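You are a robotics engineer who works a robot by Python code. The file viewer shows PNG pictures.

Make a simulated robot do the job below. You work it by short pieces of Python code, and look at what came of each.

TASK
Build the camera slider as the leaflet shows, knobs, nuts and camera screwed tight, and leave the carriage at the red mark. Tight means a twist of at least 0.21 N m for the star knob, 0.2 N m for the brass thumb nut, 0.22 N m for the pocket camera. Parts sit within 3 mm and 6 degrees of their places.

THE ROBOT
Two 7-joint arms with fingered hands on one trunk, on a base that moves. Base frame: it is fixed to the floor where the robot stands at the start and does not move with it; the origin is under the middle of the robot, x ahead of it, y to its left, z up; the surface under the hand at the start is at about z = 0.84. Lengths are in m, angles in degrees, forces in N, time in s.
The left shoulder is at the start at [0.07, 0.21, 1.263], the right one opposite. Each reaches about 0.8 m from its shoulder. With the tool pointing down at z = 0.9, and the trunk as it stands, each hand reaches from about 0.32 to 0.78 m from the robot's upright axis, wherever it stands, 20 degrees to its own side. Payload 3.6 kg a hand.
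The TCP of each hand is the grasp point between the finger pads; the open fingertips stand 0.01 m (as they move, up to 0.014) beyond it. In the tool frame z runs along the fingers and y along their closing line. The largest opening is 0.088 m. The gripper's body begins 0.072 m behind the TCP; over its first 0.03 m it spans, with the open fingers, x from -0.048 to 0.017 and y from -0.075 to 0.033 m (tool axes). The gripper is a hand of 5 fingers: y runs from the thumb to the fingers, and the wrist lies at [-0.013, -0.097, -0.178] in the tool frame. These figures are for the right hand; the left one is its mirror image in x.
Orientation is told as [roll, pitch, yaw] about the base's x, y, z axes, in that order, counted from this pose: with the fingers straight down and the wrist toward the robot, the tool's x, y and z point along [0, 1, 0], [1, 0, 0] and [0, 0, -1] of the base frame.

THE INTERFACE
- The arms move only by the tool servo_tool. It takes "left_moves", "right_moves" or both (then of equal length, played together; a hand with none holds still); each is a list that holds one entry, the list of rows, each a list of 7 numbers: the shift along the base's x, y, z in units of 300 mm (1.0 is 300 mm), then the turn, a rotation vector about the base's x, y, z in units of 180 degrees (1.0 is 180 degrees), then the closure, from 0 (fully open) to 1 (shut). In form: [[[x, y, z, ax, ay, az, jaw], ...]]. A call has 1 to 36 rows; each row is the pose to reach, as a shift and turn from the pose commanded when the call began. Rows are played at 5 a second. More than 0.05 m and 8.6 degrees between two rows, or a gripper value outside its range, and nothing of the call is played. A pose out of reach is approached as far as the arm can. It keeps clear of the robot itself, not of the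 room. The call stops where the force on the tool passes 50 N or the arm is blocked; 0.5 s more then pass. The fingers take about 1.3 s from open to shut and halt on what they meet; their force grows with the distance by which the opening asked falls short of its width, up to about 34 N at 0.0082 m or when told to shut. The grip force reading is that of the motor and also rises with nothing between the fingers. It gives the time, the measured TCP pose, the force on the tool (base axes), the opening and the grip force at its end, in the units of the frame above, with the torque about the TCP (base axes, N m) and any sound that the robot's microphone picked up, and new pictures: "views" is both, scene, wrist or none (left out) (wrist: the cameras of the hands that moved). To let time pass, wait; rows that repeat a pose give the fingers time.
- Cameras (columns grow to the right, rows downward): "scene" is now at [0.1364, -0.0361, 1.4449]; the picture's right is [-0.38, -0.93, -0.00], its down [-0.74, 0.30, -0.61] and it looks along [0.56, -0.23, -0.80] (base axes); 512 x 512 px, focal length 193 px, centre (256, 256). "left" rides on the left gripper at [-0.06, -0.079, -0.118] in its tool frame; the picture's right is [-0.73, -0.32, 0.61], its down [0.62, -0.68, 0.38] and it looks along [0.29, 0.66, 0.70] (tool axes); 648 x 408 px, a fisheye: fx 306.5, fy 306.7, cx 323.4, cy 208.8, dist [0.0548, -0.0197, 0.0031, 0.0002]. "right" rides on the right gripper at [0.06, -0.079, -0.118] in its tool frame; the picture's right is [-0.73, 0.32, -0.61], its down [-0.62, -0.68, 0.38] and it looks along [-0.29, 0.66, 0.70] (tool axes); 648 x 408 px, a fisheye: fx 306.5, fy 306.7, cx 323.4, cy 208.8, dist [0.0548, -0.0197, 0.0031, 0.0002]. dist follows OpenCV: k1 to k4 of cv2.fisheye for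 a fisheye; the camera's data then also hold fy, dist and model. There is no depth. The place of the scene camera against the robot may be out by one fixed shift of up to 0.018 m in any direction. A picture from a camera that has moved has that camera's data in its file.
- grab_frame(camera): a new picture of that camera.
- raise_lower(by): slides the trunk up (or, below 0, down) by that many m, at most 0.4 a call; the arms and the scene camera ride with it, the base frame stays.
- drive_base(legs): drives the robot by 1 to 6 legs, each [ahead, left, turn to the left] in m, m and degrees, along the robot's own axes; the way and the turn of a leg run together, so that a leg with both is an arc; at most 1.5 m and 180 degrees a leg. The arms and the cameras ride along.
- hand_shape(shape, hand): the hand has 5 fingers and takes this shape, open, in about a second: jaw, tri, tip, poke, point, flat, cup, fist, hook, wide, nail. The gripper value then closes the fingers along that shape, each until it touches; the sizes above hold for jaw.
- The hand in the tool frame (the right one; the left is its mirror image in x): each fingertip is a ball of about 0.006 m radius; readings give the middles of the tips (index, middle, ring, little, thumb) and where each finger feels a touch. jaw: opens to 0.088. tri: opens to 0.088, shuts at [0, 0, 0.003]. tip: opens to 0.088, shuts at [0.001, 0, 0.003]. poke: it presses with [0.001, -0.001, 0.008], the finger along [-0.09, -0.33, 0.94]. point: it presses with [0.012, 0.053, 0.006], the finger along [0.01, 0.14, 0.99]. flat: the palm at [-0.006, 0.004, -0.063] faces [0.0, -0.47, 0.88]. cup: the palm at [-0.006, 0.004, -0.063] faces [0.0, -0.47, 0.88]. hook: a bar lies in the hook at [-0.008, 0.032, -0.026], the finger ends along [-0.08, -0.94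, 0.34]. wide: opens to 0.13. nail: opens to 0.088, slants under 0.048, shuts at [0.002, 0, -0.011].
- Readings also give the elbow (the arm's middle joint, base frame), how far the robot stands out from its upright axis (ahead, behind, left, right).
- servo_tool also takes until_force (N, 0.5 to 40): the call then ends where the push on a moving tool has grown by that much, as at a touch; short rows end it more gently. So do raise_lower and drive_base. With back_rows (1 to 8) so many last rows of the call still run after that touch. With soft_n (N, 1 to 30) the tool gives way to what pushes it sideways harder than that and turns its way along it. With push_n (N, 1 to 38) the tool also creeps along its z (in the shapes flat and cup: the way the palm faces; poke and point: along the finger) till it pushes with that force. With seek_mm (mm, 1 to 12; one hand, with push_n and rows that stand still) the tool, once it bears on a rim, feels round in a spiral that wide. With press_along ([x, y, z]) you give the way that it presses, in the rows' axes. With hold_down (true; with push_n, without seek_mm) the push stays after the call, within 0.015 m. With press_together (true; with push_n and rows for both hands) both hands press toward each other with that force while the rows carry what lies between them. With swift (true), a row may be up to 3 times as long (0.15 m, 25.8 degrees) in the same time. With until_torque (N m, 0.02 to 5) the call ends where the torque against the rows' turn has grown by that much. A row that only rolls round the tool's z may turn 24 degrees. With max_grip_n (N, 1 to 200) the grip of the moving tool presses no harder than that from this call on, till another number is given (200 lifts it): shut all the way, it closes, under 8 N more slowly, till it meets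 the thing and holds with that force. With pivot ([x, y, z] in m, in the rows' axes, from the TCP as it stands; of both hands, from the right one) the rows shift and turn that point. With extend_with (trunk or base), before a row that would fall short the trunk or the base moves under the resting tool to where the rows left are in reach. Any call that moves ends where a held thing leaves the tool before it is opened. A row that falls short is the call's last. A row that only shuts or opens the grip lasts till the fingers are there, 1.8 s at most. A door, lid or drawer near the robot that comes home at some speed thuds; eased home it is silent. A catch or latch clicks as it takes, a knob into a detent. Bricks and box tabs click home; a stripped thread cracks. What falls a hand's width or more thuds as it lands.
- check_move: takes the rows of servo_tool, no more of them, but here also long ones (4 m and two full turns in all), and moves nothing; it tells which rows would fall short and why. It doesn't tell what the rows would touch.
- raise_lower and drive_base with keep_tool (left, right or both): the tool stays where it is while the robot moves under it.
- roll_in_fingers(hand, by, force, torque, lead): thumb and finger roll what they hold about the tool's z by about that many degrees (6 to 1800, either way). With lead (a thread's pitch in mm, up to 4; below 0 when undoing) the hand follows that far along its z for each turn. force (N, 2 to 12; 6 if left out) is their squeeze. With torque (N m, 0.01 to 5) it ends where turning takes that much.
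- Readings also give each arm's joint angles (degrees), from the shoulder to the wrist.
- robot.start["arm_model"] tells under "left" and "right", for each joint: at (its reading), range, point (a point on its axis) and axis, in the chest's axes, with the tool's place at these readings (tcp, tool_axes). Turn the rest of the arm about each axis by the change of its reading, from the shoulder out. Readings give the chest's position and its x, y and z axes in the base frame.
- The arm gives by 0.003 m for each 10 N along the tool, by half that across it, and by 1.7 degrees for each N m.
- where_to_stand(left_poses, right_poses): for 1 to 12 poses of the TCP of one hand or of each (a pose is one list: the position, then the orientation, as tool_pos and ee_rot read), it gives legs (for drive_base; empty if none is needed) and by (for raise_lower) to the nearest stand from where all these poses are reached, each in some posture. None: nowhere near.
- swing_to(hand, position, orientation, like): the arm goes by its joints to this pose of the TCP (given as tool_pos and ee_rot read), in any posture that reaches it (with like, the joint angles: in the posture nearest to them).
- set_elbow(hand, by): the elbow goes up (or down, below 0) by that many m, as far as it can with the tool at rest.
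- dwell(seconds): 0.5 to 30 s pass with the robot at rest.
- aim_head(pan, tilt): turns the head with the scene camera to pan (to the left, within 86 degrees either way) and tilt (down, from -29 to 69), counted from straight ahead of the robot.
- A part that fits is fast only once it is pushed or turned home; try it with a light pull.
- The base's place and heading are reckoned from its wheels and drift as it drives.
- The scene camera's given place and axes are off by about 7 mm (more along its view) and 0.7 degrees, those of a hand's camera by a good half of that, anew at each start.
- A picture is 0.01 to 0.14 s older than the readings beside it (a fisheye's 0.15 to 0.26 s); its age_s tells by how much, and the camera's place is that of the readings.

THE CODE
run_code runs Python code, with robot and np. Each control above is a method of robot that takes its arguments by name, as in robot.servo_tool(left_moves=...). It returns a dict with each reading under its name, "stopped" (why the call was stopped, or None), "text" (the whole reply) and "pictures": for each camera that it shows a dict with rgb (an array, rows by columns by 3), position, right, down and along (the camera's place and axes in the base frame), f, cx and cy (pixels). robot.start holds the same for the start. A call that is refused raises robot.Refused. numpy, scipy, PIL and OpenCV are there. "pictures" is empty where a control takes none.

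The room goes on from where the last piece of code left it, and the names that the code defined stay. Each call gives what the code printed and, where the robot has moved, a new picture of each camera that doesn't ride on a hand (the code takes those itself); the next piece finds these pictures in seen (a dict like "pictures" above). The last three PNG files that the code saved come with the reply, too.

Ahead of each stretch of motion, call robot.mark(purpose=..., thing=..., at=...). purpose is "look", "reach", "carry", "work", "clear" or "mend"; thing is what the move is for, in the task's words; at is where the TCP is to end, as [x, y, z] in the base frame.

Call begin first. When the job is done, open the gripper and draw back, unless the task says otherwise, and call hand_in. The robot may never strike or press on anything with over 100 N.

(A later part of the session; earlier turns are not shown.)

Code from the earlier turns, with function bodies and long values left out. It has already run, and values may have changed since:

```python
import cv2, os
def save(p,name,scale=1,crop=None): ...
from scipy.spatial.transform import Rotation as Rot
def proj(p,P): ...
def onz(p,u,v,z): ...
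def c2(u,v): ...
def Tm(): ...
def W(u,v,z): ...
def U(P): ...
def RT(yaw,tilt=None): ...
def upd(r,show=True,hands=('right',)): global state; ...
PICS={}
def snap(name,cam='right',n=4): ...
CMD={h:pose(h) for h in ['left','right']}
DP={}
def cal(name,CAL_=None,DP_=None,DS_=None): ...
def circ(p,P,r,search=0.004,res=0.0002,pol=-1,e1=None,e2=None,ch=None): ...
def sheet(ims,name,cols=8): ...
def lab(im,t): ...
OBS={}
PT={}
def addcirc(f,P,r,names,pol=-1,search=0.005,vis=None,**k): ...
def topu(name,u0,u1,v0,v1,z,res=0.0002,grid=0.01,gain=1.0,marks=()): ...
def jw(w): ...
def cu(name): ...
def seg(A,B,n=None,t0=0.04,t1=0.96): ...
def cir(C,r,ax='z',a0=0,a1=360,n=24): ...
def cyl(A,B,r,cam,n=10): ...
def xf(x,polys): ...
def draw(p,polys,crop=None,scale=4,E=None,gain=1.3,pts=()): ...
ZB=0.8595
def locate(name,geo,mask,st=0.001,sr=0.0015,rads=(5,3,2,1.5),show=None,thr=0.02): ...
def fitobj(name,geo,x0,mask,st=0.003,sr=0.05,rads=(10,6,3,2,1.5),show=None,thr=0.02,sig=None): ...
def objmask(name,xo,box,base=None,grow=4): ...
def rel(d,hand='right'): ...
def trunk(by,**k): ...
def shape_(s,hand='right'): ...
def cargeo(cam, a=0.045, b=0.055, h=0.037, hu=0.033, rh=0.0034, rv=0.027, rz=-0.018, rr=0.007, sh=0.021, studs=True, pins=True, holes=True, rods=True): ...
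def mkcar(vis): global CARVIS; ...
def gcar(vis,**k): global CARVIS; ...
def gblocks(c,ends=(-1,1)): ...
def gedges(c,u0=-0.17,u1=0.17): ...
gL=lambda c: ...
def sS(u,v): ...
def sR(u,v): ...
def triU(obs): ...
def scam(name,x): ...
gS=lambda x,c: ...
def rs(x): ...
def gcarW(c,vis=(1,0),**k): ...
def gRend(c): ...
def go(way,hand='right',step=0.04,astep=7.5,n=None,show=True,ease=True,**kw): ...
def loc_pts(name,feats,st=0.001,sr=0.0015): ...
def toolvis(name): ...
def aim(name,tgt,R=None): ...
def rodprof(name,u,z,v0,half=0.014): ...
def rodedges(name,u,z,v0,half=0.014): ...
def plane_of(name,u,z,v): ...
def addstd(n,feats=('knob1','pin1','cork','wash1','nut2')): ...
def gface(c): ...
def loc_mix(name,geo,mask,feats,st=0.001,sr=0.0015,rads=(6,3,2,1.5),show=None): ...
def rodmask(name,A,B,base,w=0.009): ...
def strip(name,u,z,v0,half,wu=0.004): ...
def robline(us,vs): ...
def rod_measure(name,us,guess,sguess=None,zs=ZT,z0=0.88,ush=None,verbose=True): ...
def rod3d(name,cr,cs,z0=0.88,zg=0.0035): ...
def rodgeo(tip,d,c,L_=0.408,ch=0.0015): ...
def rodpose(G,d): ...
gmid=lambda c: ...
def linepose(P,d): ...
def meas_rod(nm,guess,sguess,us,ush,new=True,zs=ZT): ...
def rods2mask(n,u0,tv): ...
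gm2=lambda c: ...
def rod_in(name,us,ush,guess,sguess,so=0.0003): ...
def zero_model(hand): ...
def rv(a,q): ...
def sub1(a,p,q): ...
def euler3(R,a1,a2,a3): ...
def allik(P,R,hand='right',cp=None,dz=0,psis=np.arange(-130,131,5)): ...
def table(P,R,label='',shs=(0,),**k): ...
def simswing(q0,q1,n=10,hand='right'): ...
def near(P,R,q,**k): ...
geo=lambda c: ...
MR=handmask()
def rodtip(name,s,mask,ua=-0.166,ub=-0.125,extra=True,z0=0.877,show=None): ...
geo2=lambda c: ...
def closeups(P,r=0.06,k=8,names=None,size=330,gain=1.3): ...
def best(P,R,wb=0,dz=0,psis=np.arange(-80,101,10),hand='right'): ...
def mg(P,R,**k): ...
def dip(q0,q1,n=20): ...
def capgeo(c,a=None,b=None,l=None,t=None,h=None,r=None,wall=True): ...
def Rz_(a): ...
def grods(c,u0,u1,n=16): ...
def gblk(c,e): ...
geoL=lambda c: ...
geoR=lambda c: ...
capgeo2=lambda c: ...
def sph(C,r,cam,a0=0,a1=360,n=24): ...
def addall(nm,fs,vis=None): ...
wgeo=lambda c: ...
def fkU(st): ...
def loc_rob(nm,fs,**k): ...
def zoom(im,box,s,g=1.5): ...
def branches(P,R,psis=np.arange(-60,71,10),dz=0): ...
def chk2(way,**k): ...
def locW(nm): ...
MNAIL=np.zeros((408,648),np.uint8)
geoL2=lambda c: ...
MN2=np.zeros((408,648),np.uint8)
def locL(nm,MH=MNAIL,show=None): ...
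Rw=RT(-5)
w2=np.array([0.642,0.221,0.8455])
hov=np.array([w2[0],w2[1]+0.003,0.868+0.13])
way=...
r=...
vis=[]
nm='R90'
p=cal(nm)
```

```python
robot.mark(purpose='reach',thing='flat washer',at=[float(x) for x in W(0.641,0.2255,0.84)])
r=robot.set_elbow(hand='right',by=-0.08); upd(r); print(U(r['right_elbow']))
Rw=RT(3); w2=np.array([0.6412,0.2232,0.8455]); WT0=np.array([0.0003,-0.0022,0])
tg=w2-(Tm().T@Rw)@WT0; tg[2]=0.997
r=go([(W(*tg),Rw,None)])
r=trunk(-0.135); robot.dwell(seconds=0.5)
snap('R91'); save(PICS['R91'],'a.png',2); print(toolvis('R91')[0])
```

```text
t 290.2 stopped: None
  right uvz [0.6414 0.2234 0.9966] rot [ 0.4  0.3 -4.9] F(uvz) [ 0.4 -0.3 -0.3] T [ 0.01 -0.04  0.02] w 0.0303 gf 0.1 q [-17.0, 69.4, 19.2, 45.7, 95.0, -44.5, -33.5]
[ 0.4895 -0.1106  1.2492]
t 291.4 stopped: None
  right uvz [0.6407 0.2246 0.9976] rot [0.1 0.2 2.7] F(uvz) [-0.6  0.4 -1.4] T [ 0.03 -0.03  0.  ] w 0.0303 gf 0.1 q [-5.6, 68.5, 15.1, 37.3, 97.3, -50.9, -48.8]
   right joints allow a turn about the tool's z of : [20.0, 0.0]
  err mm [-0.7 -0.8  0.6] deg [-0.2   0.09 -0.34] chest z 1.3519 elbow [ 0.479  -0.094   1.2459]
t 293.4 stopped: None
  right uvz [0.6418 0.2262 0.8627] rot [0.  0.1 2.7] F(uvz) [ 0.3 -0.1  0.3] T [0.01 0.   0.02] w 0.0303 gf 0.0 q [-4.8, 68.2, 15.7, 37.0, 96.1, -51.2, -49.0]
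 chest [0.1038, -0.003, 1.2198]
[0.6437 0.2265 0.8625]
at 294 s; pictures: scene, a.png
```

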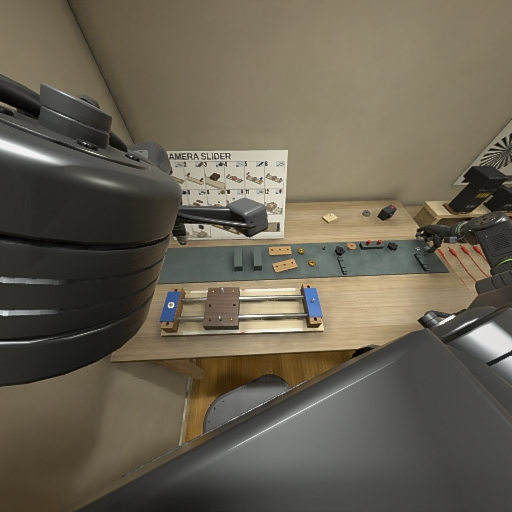

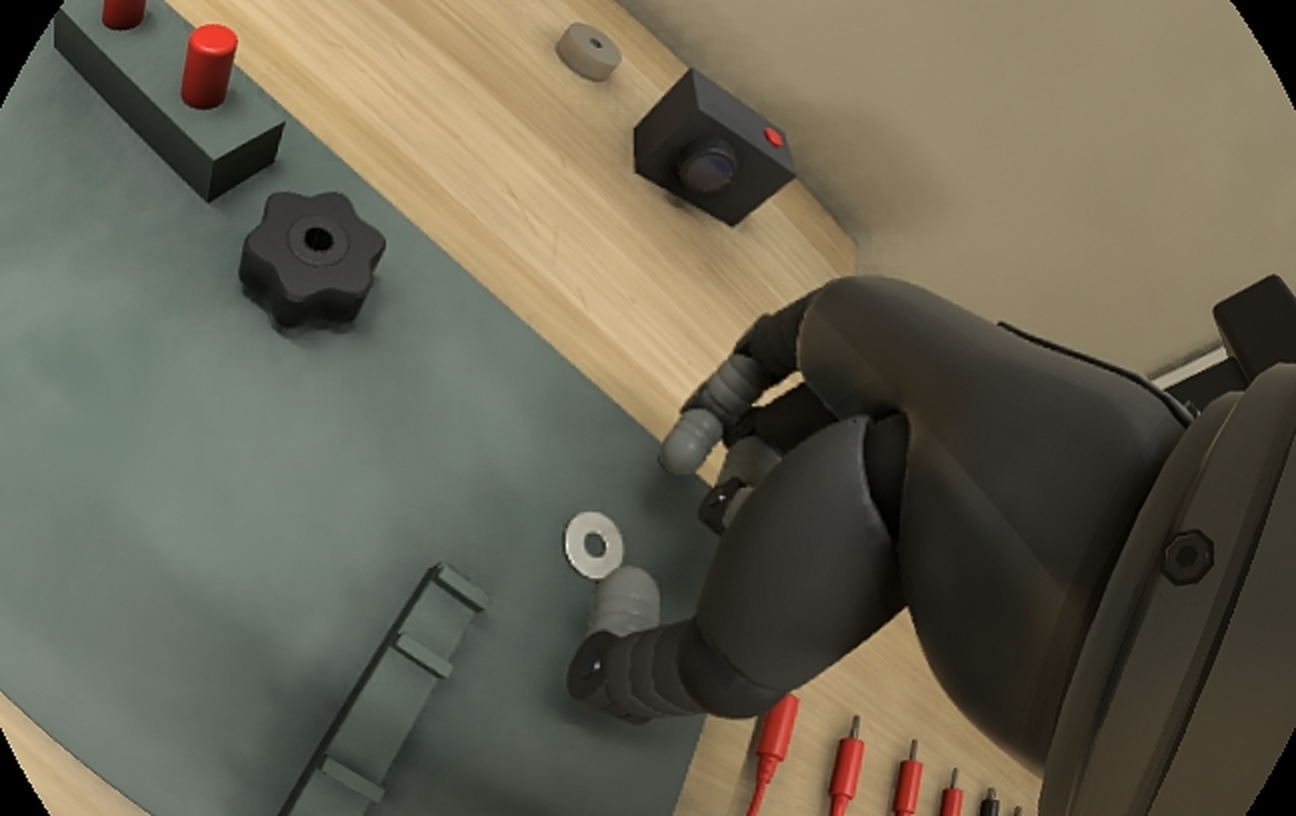

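```python
nm='R91'; t,R=toolvis(nm); p=cu(nm)
c0=onz(p,*c2(594,545),0.8458)
wg2=lambda c:[cir((0,0,0),0.009,n=48),cir((0,0,0),0.0033,n=20)]
MT3=np.zeros((408,648),np.uint8); cv2.fillPoly(MT3,[np.array([(296,292),(305,282),(320,279),(335,290),(335,330),(290,330)])],1)
xw=fitobj(nm,wg2,np.r_[c0,0,0,0],MT3,sig=[0.003,0.003,0.001]+[0.003,0.003,0.001],rads=(4,3,2,1.5),show='b.png'); wt=R.T@(xw[:3]-t); print(wt*1000)
d=R@np.r_[wt[:2]-np.array([0.001,-0.0022]),0]; d[2]=0; print(d)
r=go([(rel(d+[0,0,-0.013]),None,None,0.007)],ease=False)
r=go([(rel((0,0,-0.014)),None,None,0.002)],until_force=2.5)
print(r['right_fingertips'],r.get('right_touch')); robot.dwell(seconds=0.5)
snap('R92'); nm='R92'; t,R=toolvis(nm); p=cu(nm)
c0=t+R@np.array([0.001,-0.0022,-0.0058])
xw=fitobj(nm,wg2,np.r_[c0,0,0,0],None,sig=[0.003,0.003,0.001]+[0.003,0.003,0.001],rads=(7,4,3,2,1.5)); wt=R.T@(xw[:3]-t); print(wt*1000)
save(draw(p,xf(xw,wg2(0)),crop=(270,200,390,330),scale=7,gain=1.5),'a.png')
```

```text
fit n 60 med|e| 0.16 inl 1.00
 obj mm [642.15 225.62 845.95] deg [0.02 0.01 0.  ] sd [0.24 0.38 0.62] [0.17 0.17 0.06]
[ 1.4893 -0.7188 16.524 ]
[-0.0006  0.0015  0.    ]
t 294.8 stopped: None
  right uvz [0.6409 0.2269 0.8478] rot [0.1 0.2 2.7] F(uvz) [-0.5  0.5 -0.2] T [0.   0.   0.02] w 0.0303 gf 0.0 q [1.6, 66.5, 12.5, 32.2, 94.9, -51.3, -52.5]
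   right joints allow a turn about the tool's z of : [20.0, 0.0]
  err mm [-0.4 -0.7 -1.9] deg [-0.1  0.1 -0. ] chest z 1.2201 elbow [ 0.4661 -0.0805  1.1051]
t 296.6 stopped: stopped in row 6 (right hand): the force on the tool changed by as much as was asked; the commanded pose now lies on the row's line, as far along as the tool got
  right uvz [0.6416 0.2265 0.8419] rot [0.1 0.1 2.7] F(uvz) [0.5 1.3 2.6] T [0.05 0.02 0.01] w 0.0302 gf 0.0 q [4.9, 65.6, 11.3, 29.3, 94.2, -51.3, -54.8]
   right_touch : [[0.0042, 0.0176, -0.0038], None, None, None, None]
   right joints allow a turn about the tool's z of : [10.0, 0.0]
   stopped in row 6 (right hand) : the force on the tool changed by as much as was asked; the commanded pose now lies on the row's line, as far along as the tool got
  (CMD reset to measured)
  err mm [ 0.3 -1.1  6.2] deg [-0.   0.1 -0. ] chest z 1.2191 elbow [ 0.4648 -0.0753  1.1025]
[[0.0013, 0.0209, -0.0113], [-0.0069, -0.003, -0.0397], [-0.0205, -0.0068, -0.047], [-0.0302, -0.0067, -0.0517], [0.0007, -0.0216, -0.0119]] [[0.0042, 0.0176, -0.0038], None, None, None, None]
fit n 68 med|e| 0.14 inl 1.00
 obj mm [641.98 223.67 847.2 ] deg [ 0.03 -0.01  0.  ] sd [0.23 0.32 0.46] [0.17 0.17 0.06]
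[ 1.596  -2.6867 -5.4051]
at 297 s; pictures: scene, b.png, a.png
```

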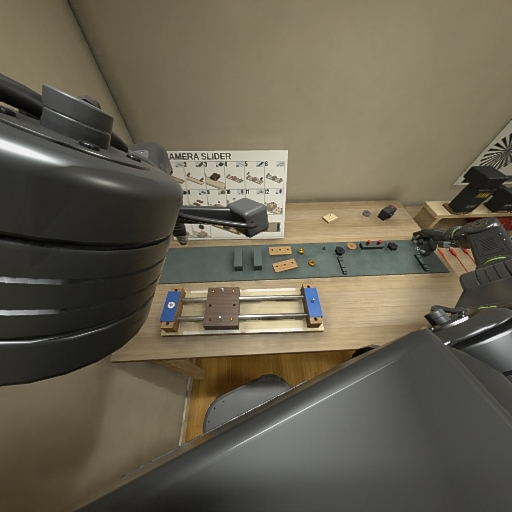

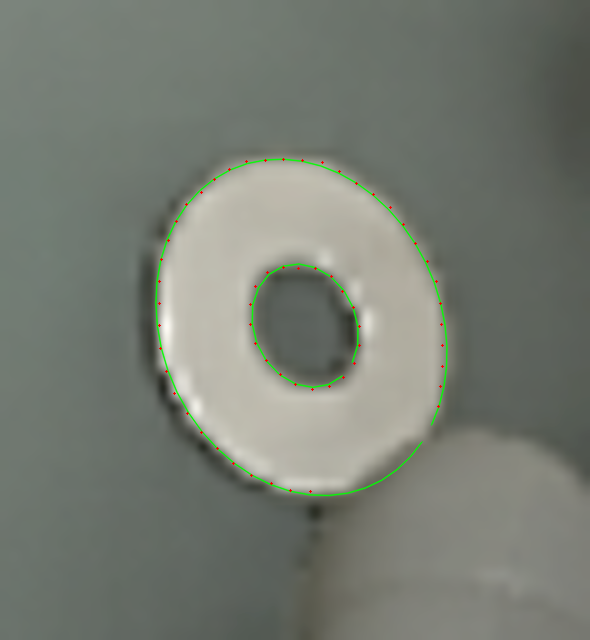

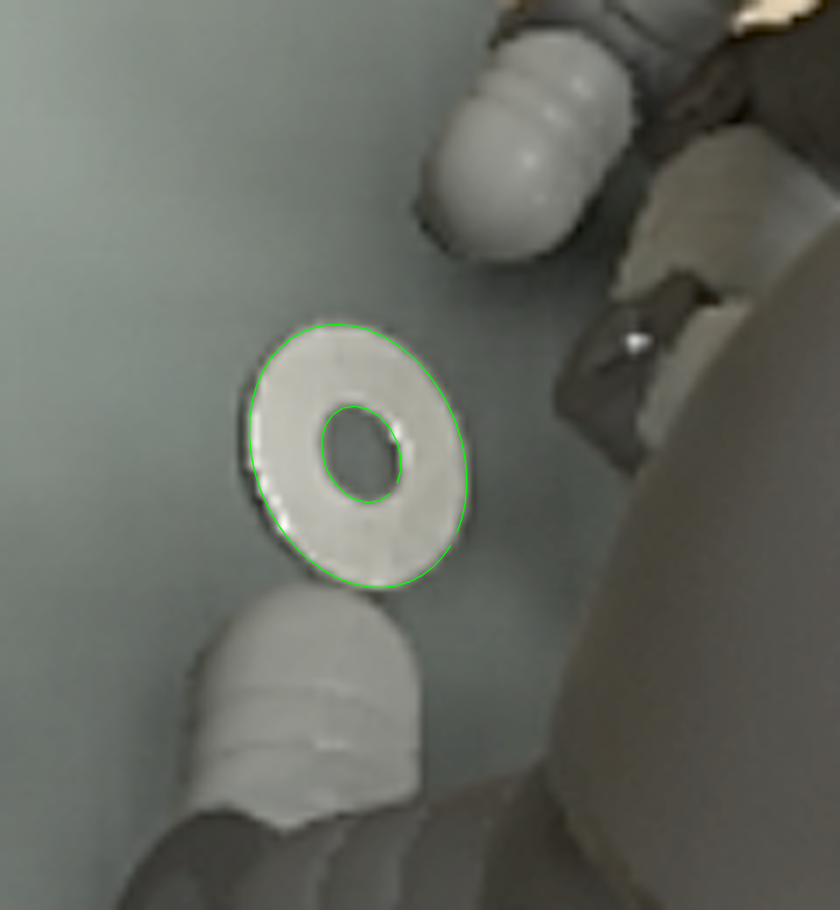

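```python
Rt=Rot.from_rotvec(Tm()@np.radians([1.5,0,0])).as_matrix()@CMD['right'][1]
r=go([(rel((0,-0.0003,-0.0005)),Rt,None)],n=4,push_n=3.5)
print(r['right_fingertips'],r.get('right_touch'))
```

```text
t 298.4 stopped: None
  right uvz [0.6416 0.2262 0.842 ] rot [ 0.1 -1.5  3. ] F(uvz) [-0.1 -0.   2.2] T [ 0.03  0.02 -0.02] w 0.0297 gf 0.0 q [1.8, 65.2, 14.1, 30.9, 95.8, -50.4, -55.9]
   right_touch : [[0.0046, 0.0186, -0.0035], None, None, None, None]
   right joints allow a turn about the tool's z of : [10.0, 0.0]
  (CMD reset to measured)
  err mm [ 0.  -0.   0.6] deg [0.1  0.07 0.3 ] chest z 1.2191 elbow [ 0.4659 -0.0816  1.0987]
[[0.0011, 0.0205, -0.0094], [-0.0069, -0.003, -0.0397], [-0.0205, -0.0068, -0.047], [-0.0302, -0.0067, -0.0517], [0.0007, -0.0216, -0.0119]] [[0.0046, 0.0186, -0.0035], None, None, None, None]
at 298 s; pictures: scene
```

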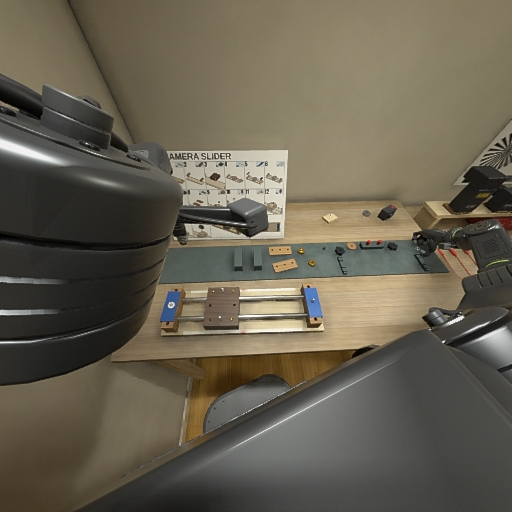

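```python
Rt=Rot.from_rotvec(Tm()@np.radians([1.6,0,0])).as_matrix()@CMD['right'][1]
r=go([(rel((0.0005,-0.0003,-0.0008)),Rt,None)],n=4,push_n=5)
print(r['right_fingertips'],r.get('right_touch'))
snap('R93'); nm='R93'; t,R=toolvis(nm); p=cu(nm)
xw=fitobj(nm,wg2,np.r_[t+R@np.array([0.0016,-0.0027,-0.0058]),0,0,0],None,sig=[0.003,0.003,0.001]+[0.003,0.003,0.001],rads=(7,4,3,2,1.5)); wt=R.T@(xw[:3]-t); print(wt*1000)
save(draw(p,xf(xw,wg2(0)),crop=(270,200,390,330),scale=7,gain=1.5),'a.png')
```

```text
t 299.6 stopped: None
  right uvz [0.6407 0.2257 0.8424] rot [-0.  -2.7  3.2] F(uvz) [-0.5  0.8  5.7] T [-0.13  0.01  0.  ] w 0.0299 gf 0.1 q [-0.2, 64.7, 16.0, 32.1, 96.8, -49.4, -56.7]
   right_touch : [[0.0045, 0.0189, -0.0035], None, None, None, [0.0, -0.0225, -0.0061]]
   right joints allow a turn about the tool's z of : [10.0, 0.0]
  (CMD reset to measured)
  err mm [-1.4 -0.1  1.2] deg [-0.4  -0.04  0.2 ] chest z 1.2191 elbow [ 0.4674 -0.085   1.0964]
[[0.0011, 0.0205, -0.0094], [-0.0069, -0.003, -0.0397], [-0.0205, -0.0068, -0.047], [-0.0302, -0.0067, -0.0517], [0.0007, -0.0216, -0.0119]] [[0.0045, 0.0189, -0.0035], None, None, None, [0.0, -0.0225, -0.0061]]
fit n 68 med|e| 0.19 inl 1.00
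 obj mm [641.33 223.01 846.34] deg [0.06 0.01 0.  ] sd [0.24 0.37 0.46] [0.17 0.17 0.06]
[ 1.8134 -2.0571 -5.8962]
at 300 s; pictures: scene, a.png
```

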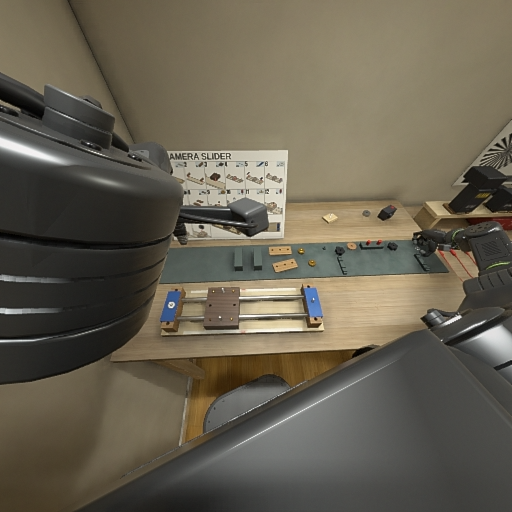

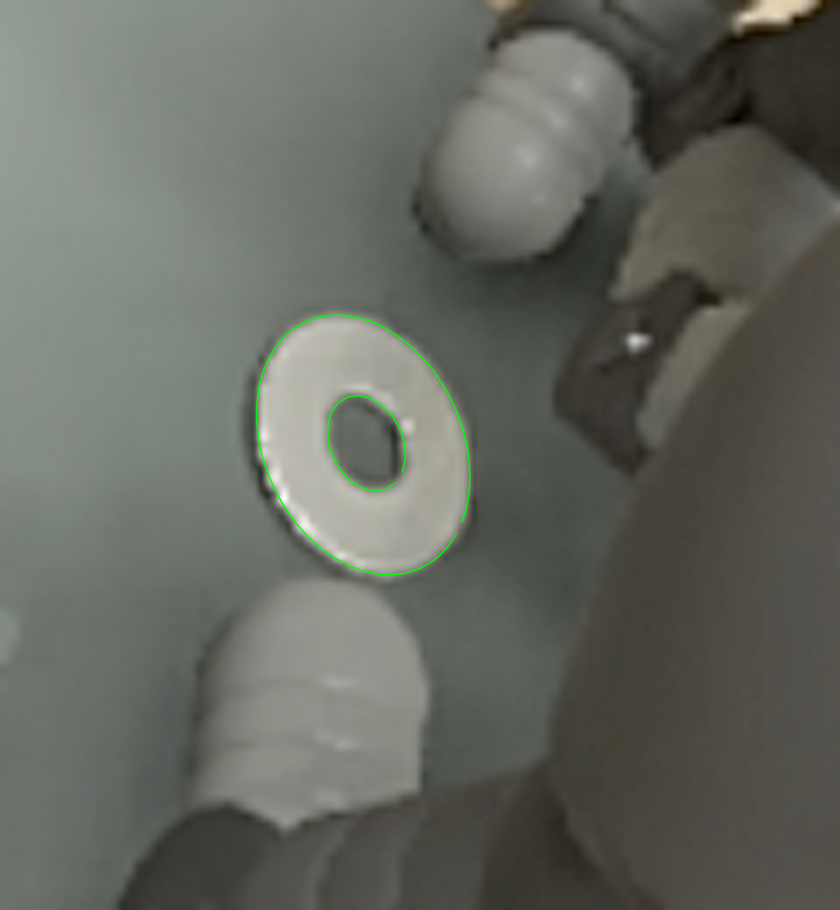

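```python
robot.mark(purpose='work',thing='flat washer',at=[float(x) for x in CMD['right'][0]])
r=go([(None,None,1.0)],max_grip_n=5,push_n=3)
print(r['right_fingertips'],r.get('right_touch'))
snap('R94'); nm='R94'; t,R=toolvis(nm); p=cu(nm)
xw=fitobj(nm,wg2,np.r_[t+R@np.array([0.0016,-0.0027,-0.0058]),0,0,0],MN2,sig=[0.003,0.003,0.001]+[0.1,0.1,0.001],rads=(7,4,3,2,1.5)); wt=R.T@(xw[:3]-t); print(wt*1000)
save(np.hstack([draw(p,xf(xw,wg2(0)),crop=(285,215,365,305),scale=9,gain=1.5),draw(p,[np.zeros((2,3))],crop=(285,215,365,305),scale=9,gain=1.5)]),'a.png')
```

```text
t 300.5 stopped: None
  right uvz [0.641  0.2255 0.8422] rot [-0.  -2.7  3.1] F(uvz) [ 0.1 -1.4  4.2] T [-0.02  0.02 -0.03] w 0.0161 gf 0.0 q [-0.4, 64.7, 16.0, 32.1, 96.9, -49.4, -56.7]
   right_touch : [[0.006, 0.008, -0.0052], None, None, None, [0.0001, -0.017, -0.0062]]
   right joints allow a turn about the tool's z of : [10.0, 0.0]
  (CMD reset to measured)
  err mm [ 0.3 -0.2 -0.2] deg [-0.  -0.  -0.1] chest z 1.2191 elbow [ 0.4694 -0.0874  1.0973]
[[0.0028, 0.0103, -0.0098], [-0.0069, -0.003, -0.0397], [-0.0205, -0.0068, -0.047], [-0.0302, -0.0067, -0.0517], [0.0024, -0.0156, -0.0113]] [[0.006, 0.008, -0.0052], None, None, None, [0.0001, -0.017, -0.0062]]
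fit n 35 med|e| 0.12 inl 1.00
 obj mm [641.42 224.02 845.9 ] deg [0.26 0.14 0.  ] sd [0.4  0.71 0.83] [1.86 1.28 0.06]
[ 1.8429 -0.9698 -5.5217]
at 301 s; pictures: scene, a.png
```

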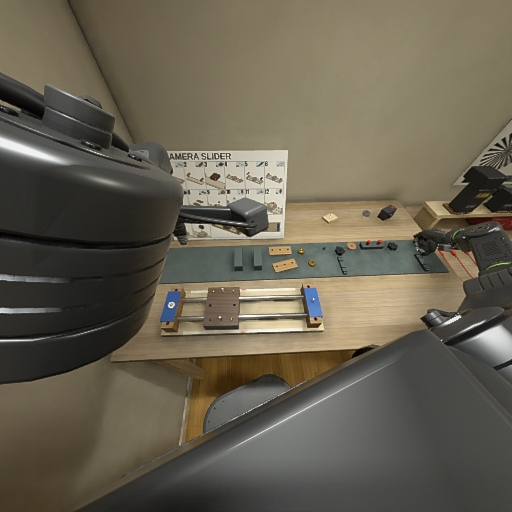

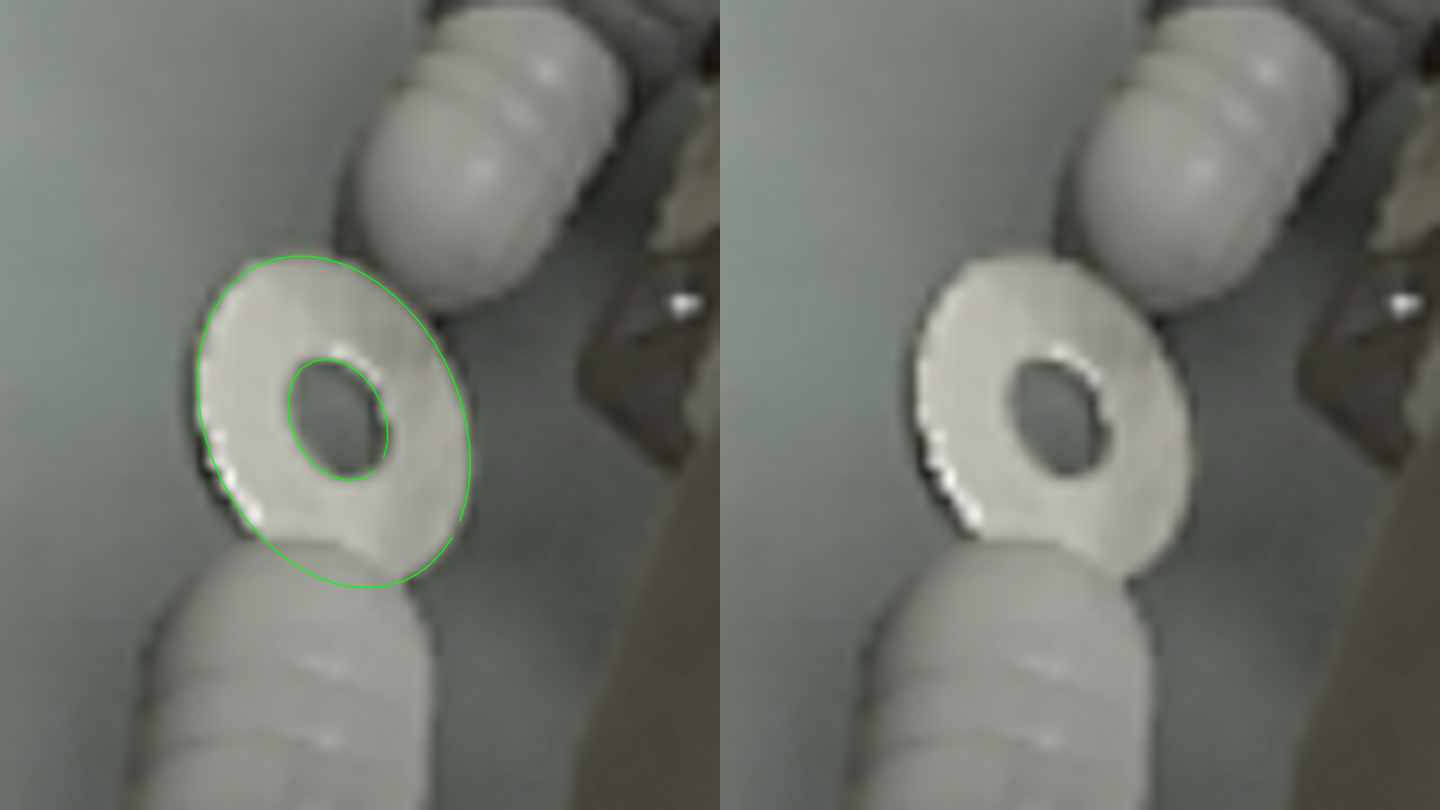

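```python
r=robot.dwell(seconds=0.5); upd(r); print(r['right_fingertips'])
snap('R95'); nm='R95'; t,R=toolvis(nm); p=cu(nm)
xw=fitobj(nm,wg2,np.r_[t+R@np.array([0.0016,-0.0017,-0.0058]),0,0,0],MN2,sig=[0.003,0.003,0.001]+[0.1,0.1,0.001],rads=(7,4,3,2,1.5)); wt=R.T@(xw[:3]-t); print(wt*1000)
save(np.hstack([draw(p,xf(xw,wg2(0)),crop=(285,215,365,305),scale=9,gain=1.5),draw(p,[np.zeros((2,3))],crop=(285,215,365,305),scale=9,gain=1.5)]),'a.png')
```

```text
t 301.1 stopped: None
  right uvz [0.6412 0.2254 0.8424] rot [ 0.  -2.8  3.2] F(uvz) [-0.4 -1.2  3.7] T [-0.03 -0.   -0.03] w 0.0123 gf 5.2 q [-0.5, 64.7, 16.2, 32.1, 96.9, -49.5, -56.8]
   left_mean force : [0.02, 0.47, 0.01]
   right_mean force : [-0.34, 0.56, 3.7]
   right_touch : [[0.0002, 0.0063, -0.0059], None, None, None, [0.0004, -0.0107, -0.005]]
[[0.0033, 0.0108, -0.0099], [-0.0067, -0.0032, -0.0416], [-0.0206, -0.0062, -0.0481], [-0.03, -0.0072, -0.0547], [0.0024, -0.0151, -0.0122]]
fit n 31 med|e| 0.17 inl 1.00
 obj mm [642.36 220.95 847.03] deg [ 1.99  1.35 -0.  ] sd [0.41 0.74 0.89] [1.75 1.41 0.06]
[ 2.0273 -4.3822 -5.7698]
at 301 s; pictures: scene, a.png
```

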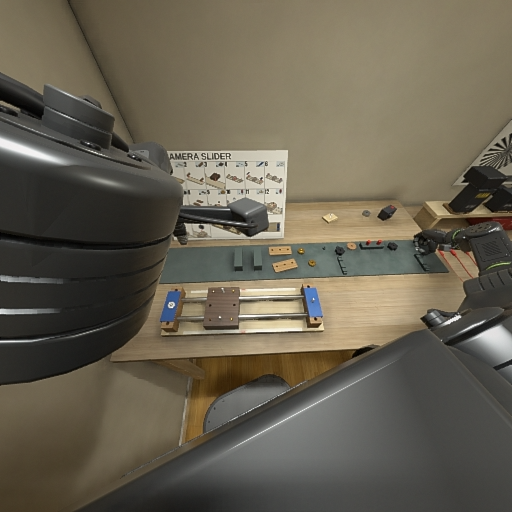

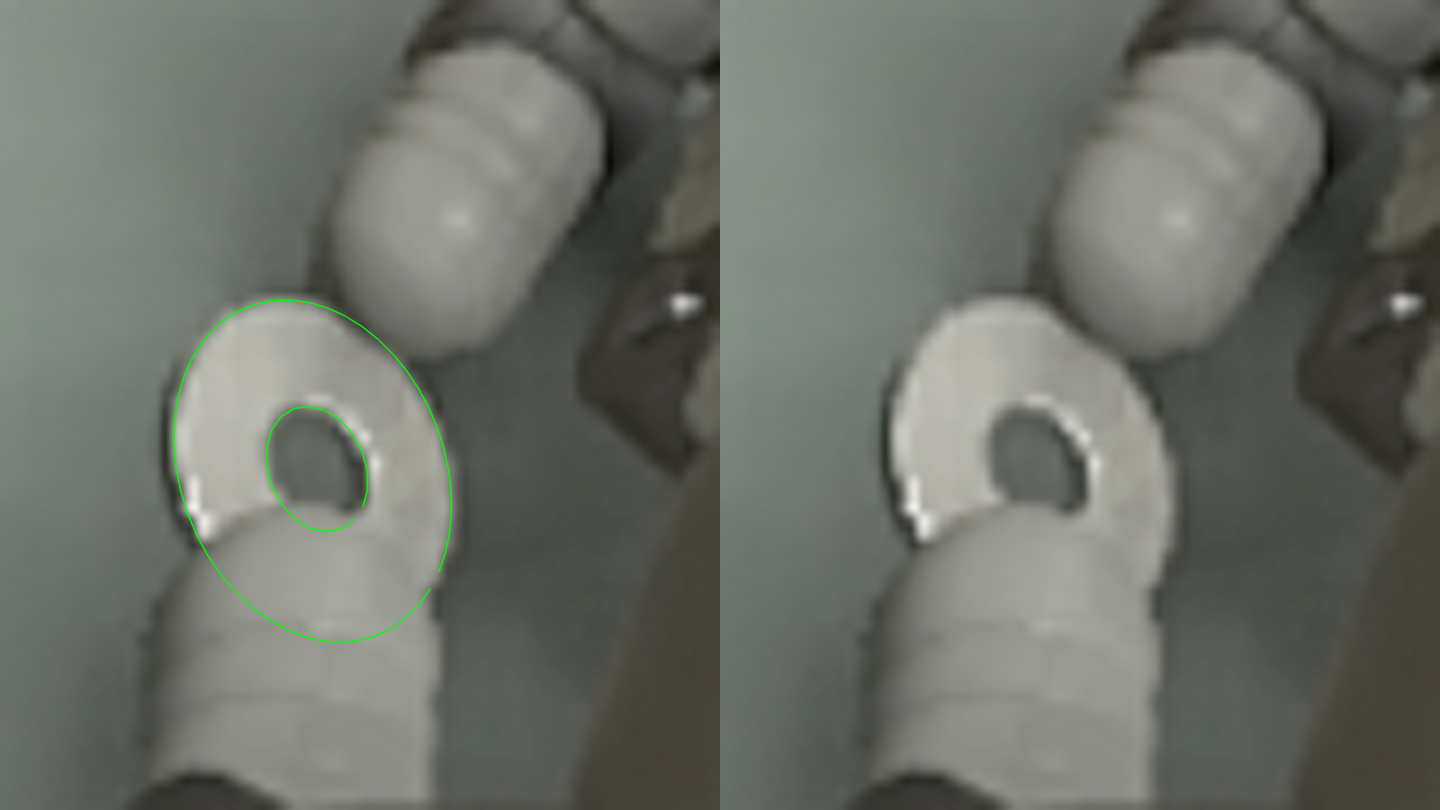

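```python
robot.mark(purpose='carry',thing='washer for the right stud',at=[float(x) for x in W(0.19,0,0.903)])
r=go([(rel((0,0,0.006)),None,None,0.003)]); snap('R96a')
r=robot.dwell(seconds=0.8); upd(r); print(r['right_fingertips'])
snap('R96'); nm='R96'; t,R=toolvis(nm); p=cu(nm)
xw=fitobj(nm,wg2,np.r_[t+R@wt,0,0,0],MN2,sig=[0.003,0.003,0.001]+[0.2,0.2,0.001],rads=(7,4,3,2,1.5)); wt=R.T@(xw[:3]-t); print(wt*1000)
save(np.hstack([draw(cu(n),[np.zeros((2,3))],crop=(290,225,360,300),scale=8,gain=1.5) for n in('R95','R96a','R96')]),'a.png')
```

```text
t 302.2 stopped: None
  right uvz [0.6425 0.2258 0.8458] rot [ 0.1 -2.8  3.1] F(uvz) [-0.4 -1.3 -0.4] T [ 0.01 -0.01 -0.02] w 0.0097 gf 5.2 q [-2.6, 65.1, 17.2, 34.0, 97.2, -49.3, -55.4]
   right_touch : [[-0.0012, 0.0055, -0.0047], None, None, None, [-0.0003, -0.012, -0.0055]]
   right joints allow a turn about the tool's z of : [10.0, 0.0]
  err mm [ 1.5  0.2 -2.4] deg [0.09 0.11 0.  ] chest z 1.2191 elbow [ 0.4683 -0.0886  1.1   ]
t 303.0 stopped: None
  right uvz [0.6425 0.2258 0.8459] rot [ 0.1 -2.8  3.1] F(uvz) [-0.3 -0.6  0.9] T [ 0.02  0.02 -0.01] w 0.0097 gf 4.9 q [-2.6, 65.1, 17.2, 34.0, 97.2, -49.3, -55.4]
   left_mean force : [-0.3, 0.15, -0.08]
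   right_mean force : [-0.11, -0.3, -0.23]
   right_touch : [[-0.0011, 0.0057, -0.005], None, None, None, [-0.0004, -0.0109, -0.0053]]
[[0.0033, 0.0108, -0.0099], [-0.007, -0.0023, -0.0476], [-0.0214, -0.0046, -0.0538], [-0.0308, -0.0057, -0.0581], [0.0016, -0.0149, -0.0101]]
fit n 31 med|e| 0.17 inl 0.94
 obj mm [640.74 220.34 851.73] deg [ 2.85  0.27 -0.  ] sd [0.41 0.75 0.9 ] [1.85 1.52 0.06]
[ 2.5345 -4.6245 -5.8579]
at 303 s; pictures: scene, a.png
```

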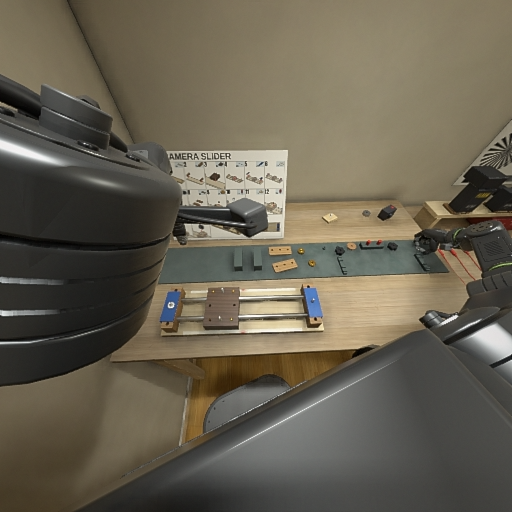

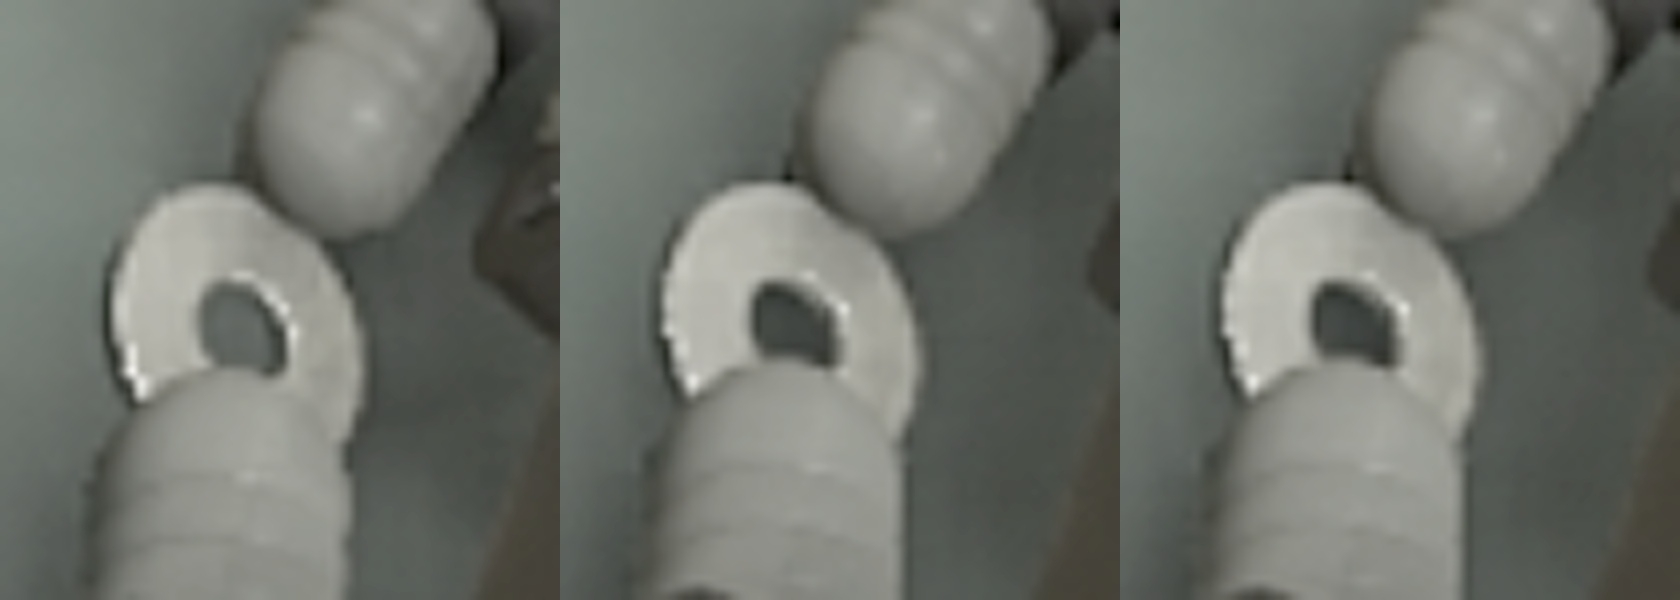

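```python
for yw in (60,80,100,120):
    print(yw,[(int(x[0]),int(x[3]),x[4][[1,4,5,6]].round().astype(int).tolist()) for x in allik(W(0.19,0,0.905),RT(yw),dz=0.135,psis=np.arange(-60,41,20)) if x[1]==0 and x[2]==0])
vis=[]; obs=[]
for nm in [n for n in PICS if n.startswith('R') and 30<=int(''.join(c for c in n if c.isdigit()))<=49]:
    p=cu(nm); P=np.array([0.1897,-0.0003,0.917]); uv=proj(p,P)
    if np.linalg.norm(p['position']-P)<0.26 and 10<uv[0]<640 and 10<uv[1]<400 and not MR[int(uv[1]),int(uv[0])]:
        p=cal(nm); C,rr,s,v=circ(p,W(*P),0.002,0.003,res=0.0001,pol=1); obs.append((nm,proj(p,C))); vis.append(lab(v,'%s r%.1f'%(nm,rr*1000))); print(nm,U(C),nm in DP)
if vis: sheet(vis,'a.png')
```

```text
60 [(-60, 19, [23, 50, -59, -43]), (-40, 19, [40, 50, -45, -29]), (-20, 19, [57, 43, -32, -9]), (0, 19, [74, 21, -22, 25]), (20, 19, [81, -17, -21, 75]), (40, -19, [66, -41, -31, 111])]
80 [(-60, 9, [25, 61, -72, -63]), (-40, 23, [42, 66, -56, -54]), (-20, 23, [59, 69, -39, -45]), (0, 23, [75, 68, -23, -33]), (20, 23, [81, 36, -8, 9]), (40, -19, [66, -60, -14, 115])]
100 [(-60, -4, [26, 65, -85, -79]), (-40, 12, [42, 74, -69, -73]), (-20, 28, [59, 82, -52, -69]), (0, 28, [74, 91, -35, -67]), (20, 27, [78, 106, -18, -73]), (40, -15, [65, -169, -6, -148])]
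120 [(-60, -17, [26, 65, -98, -94]), (-40, -1, [42, 76, -82, -88]), (-20, 15, [58, 86, -66, -85]), (0, 32, [72, 97, -49, -86]), (20, 31, [74, 113, -33, -92]), (40, -9, [63, 146, -19, -117])]
R35 [0.1922 0.0001 0.917 ] False
R36 [0.1901 0.0003 0.917 ] True
R37 [0.19   0.0002 0.917 ] True
R38 [0.1902 0.0003 0.917 ] True
R40 [0.1865 0.002  0.917 ] True
R41 [0.19   0.0007 0.917 ] True
R46 [0.1898 0.0008 0.917 ] True
R47 [0.1901 0.0008 0.917 ] True
R49 [ 0.1913 -0.0033  0.917 ] True
at 303 s; pictures: a.png
```

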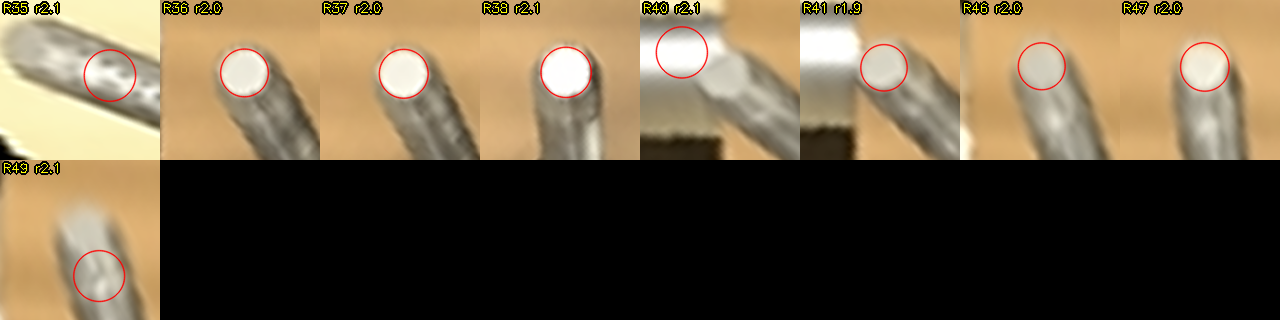

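```python
SRp=np.array([0.1900,0.0005,0.917]); WT=wt.copy()
r=trunk(0.135)
Rl=RT(100); tg=SRp+[0,0,0.0105]-(Tm().T@Rl)@WT+[0,0.0005,0.001]
way=[(W(0.55,0.18,0.975),RT(28),None),(W(0.38,0.10,0.96),RT(70),None),(W(0.22,0.015,0.938),Rl,None),(W(*tg),Rl,None,0.02)]
r=chk2(way)
if 'every row is in reach' in r['text']:
    r=go(way,max_grip_n=3.5); robot.dwell(seconds=0.6); snap('R97'); print(r['right_fingertips'])
    save(PICS['R97'],'a.png',2); save(draw(cu('R97'),[np.zeros((2,3))],crop=(270,210,370,310),scale=9,gain=1.5),'b.png')
```

```text
t 305.4 stopped: None
  right uvz [0.6425 0.2258 0.9795] rot [ 0.1 -2.8  3.1] F(uvz) [ 1.1  1.1 -0.4] T [ 0.01 -0.02  0.03] w 0.0097 gf 5.1 q [-3.0, 65.2, 17.5, 34.2, 97.2, -49.4, -55.2]
   right_touch : [[-0.0008, 0.0059, -0.0052], None, None, None, [-0.0011, -0.0111, -0.0048]]
 chest [0.1043, -0.0035, 1.3531]
18 every row is in reach
t 310.0 stopped: None
  right uvz [0.1847 0.0022 0.9243] rot [-0.2 -0.2 99.7] F(uvz) [-0.8 -0.8  0.1] T [0.02 0.02 0.01] w 0.0104 gf 3.5 q [-28.5, 53.5, -3.1, 118.9, 78.2, -59.3, -66.9]
   right_touch : [[-0.0015, 0.0061, -0.0045], None, None, None, [-0.0003, -0.0094, -0.0042]]
   right joints allow a turn about the tool's z of : [100.0, -180.0]
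  err mm [-0.4 -0.5  1.7] deg [ 0.16  0.23 -0.34] chest z 1.3558 elbow [ 0.4673 -0.1808  1.1796]
[[0.0033, 0.0108, -0.0099], [-0.0075, -0.0031, -0.0456], [-0.0208, -0.0041, -0.0514], [-0.0314, -0.0065, -0.056], [0.0016, -0.0149, -0.0101]]
at 311 s; pictures: scene, a.png, b.png
```

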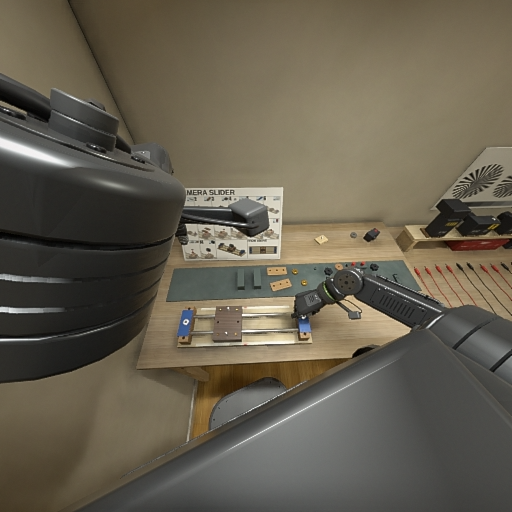

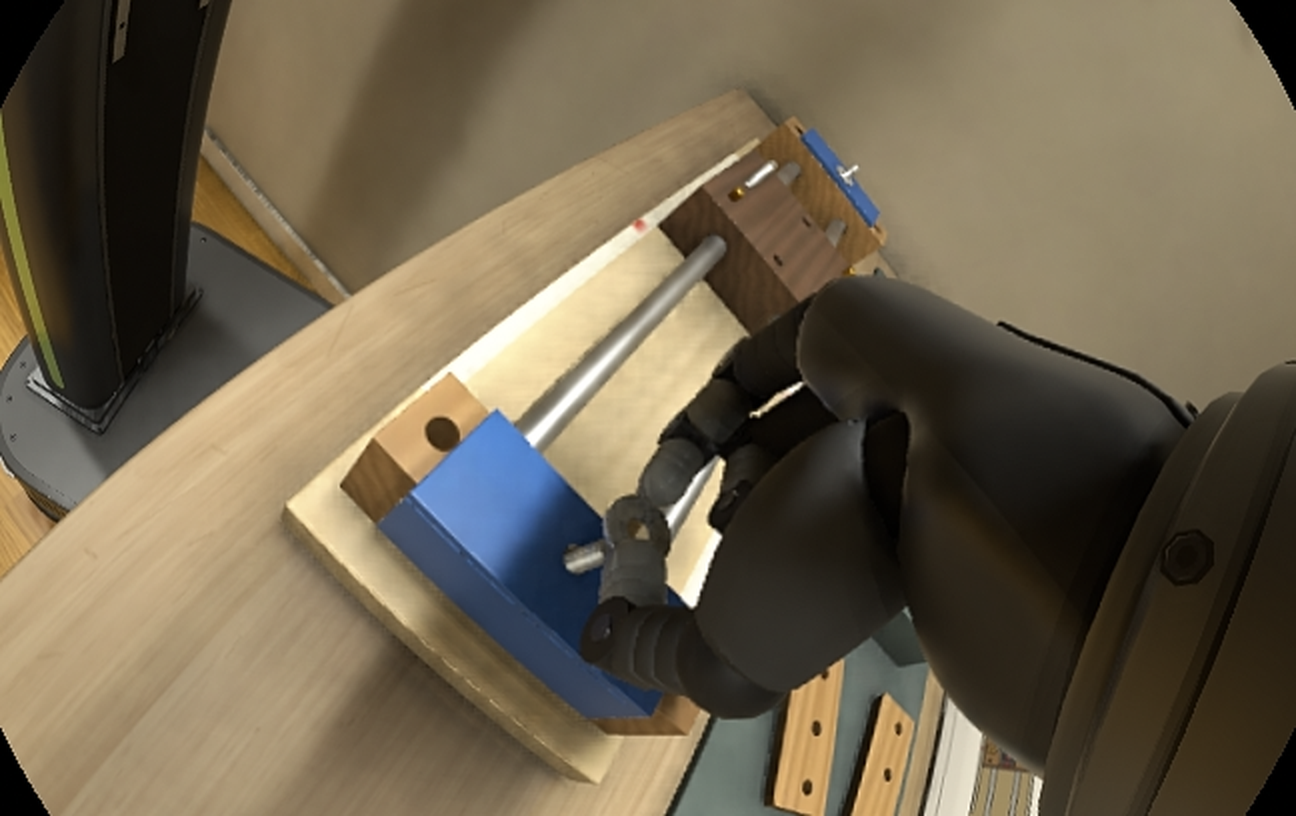

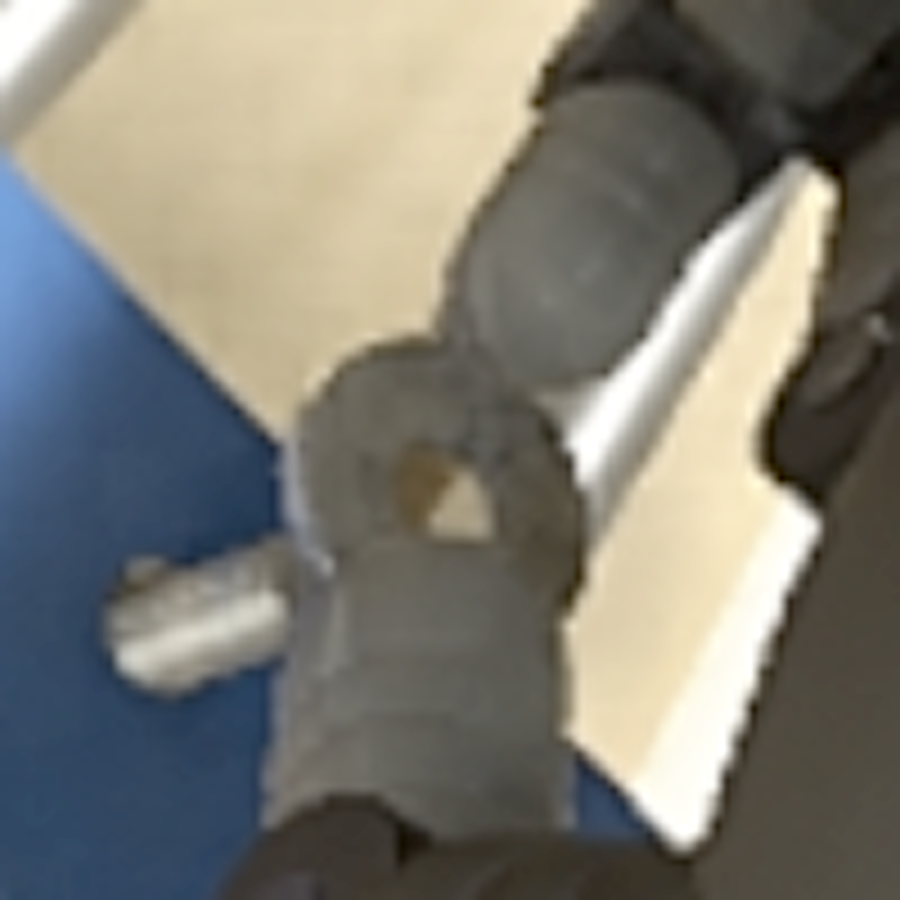

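```python
geoR2=lambda c:gblk(c,1)[:6]+[seg((0.2045,-0.058,ZB),(0.2045,-0.043,ZB),6),seg((0.2045,-0.058,ZB),(0.2045,-0.058,0.8995),10),seg((0.2045,0.058,ZB),(0.2045,0.058,0.8995),10),seg((0.2197,-0.0645,ZB),(0.2197,0.0645,ZB),30)]+gedges(c,0.02,0.215)[:1]+gedges(c,0.02,0.215)[2:3]+grods(c,0.03,0.15,24)[:2]
def locR(nm,MH=MNAIL,show=None):
    DP.pop(nm,None); xk=np.array([0.1898,0,0.9025,0,0,0]); M=objmask(nm,xk,([-0.015,0.0195],[-0.042,0.042],[0,-0.003]),MH,3); M=objmask(nm,xk,([0.015,0.0195],[-0.042,0.042],[0,-0.031]),M,3)
    locate(nm,geoR2,M,st=0.002,sr=0.002,rads=(8,5,3,2,1.5),show=show); return toolvis(nm)
t,R=locR('R97',show='a.png'); print(t)
MN3=np.zeros((408,648),np.uint8); cv2.fillPoly(MN3,[np.array([(300,280),(308,270),(320,267),(329,271),(335,280),(340,330),(290,330)]),np.array([(318,245),(322,251),(330,256),(338,255),(360,240),(360,200),(320,200)])],1)
xw=fitobj('R97',wg2,np.r_[t+R@np.array([0.0025,-0.004,-0.0052]),0,0,0],MN3,sig=[0.002,0.002,0.0004]+[0.1,0.1,0.001],rads=(5,3,2,1.5),thr=0.01); print(R.T@(xw[:3]-t)*1000, R.T@Rot.from_rotvec(xw[3:]).as_matrix()[:,2])
p=cu('R97'); save(draw(p,xf(xw,wg2(0))+cyl(SRp-[0,0,0.0145],SRp,0.003,p['position'])+[cir(SRp,0.002),cir(SRp-[0,0,0.0145],0.003)],crop=(275,230,355,310),scale=12,gain=1.7),'b.png')
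```

```text
fit n 202 med|e| 0.14 inl 0.89
 cam corr mm [-1.26 -1.22 -0.  ] deg [ 0.02  0.03 -0.2 ] sd [0.31 0.27 0.43]
[0.1834 0.0022 0.9259]
fit n 39 med|e| 0.31 inl 0.69
 obj mm [187.82   0.45 931.11] deg [ 4.22  3.84 -0.  ] sd [0.33 0.16 0.39] [1.58 1.68 0.06]
[ 2.4725 -4.0626 -5.2203] [ 0.0788 -0.0516 -0.9956]
at 311 s; pictures: a.png, b.png
```

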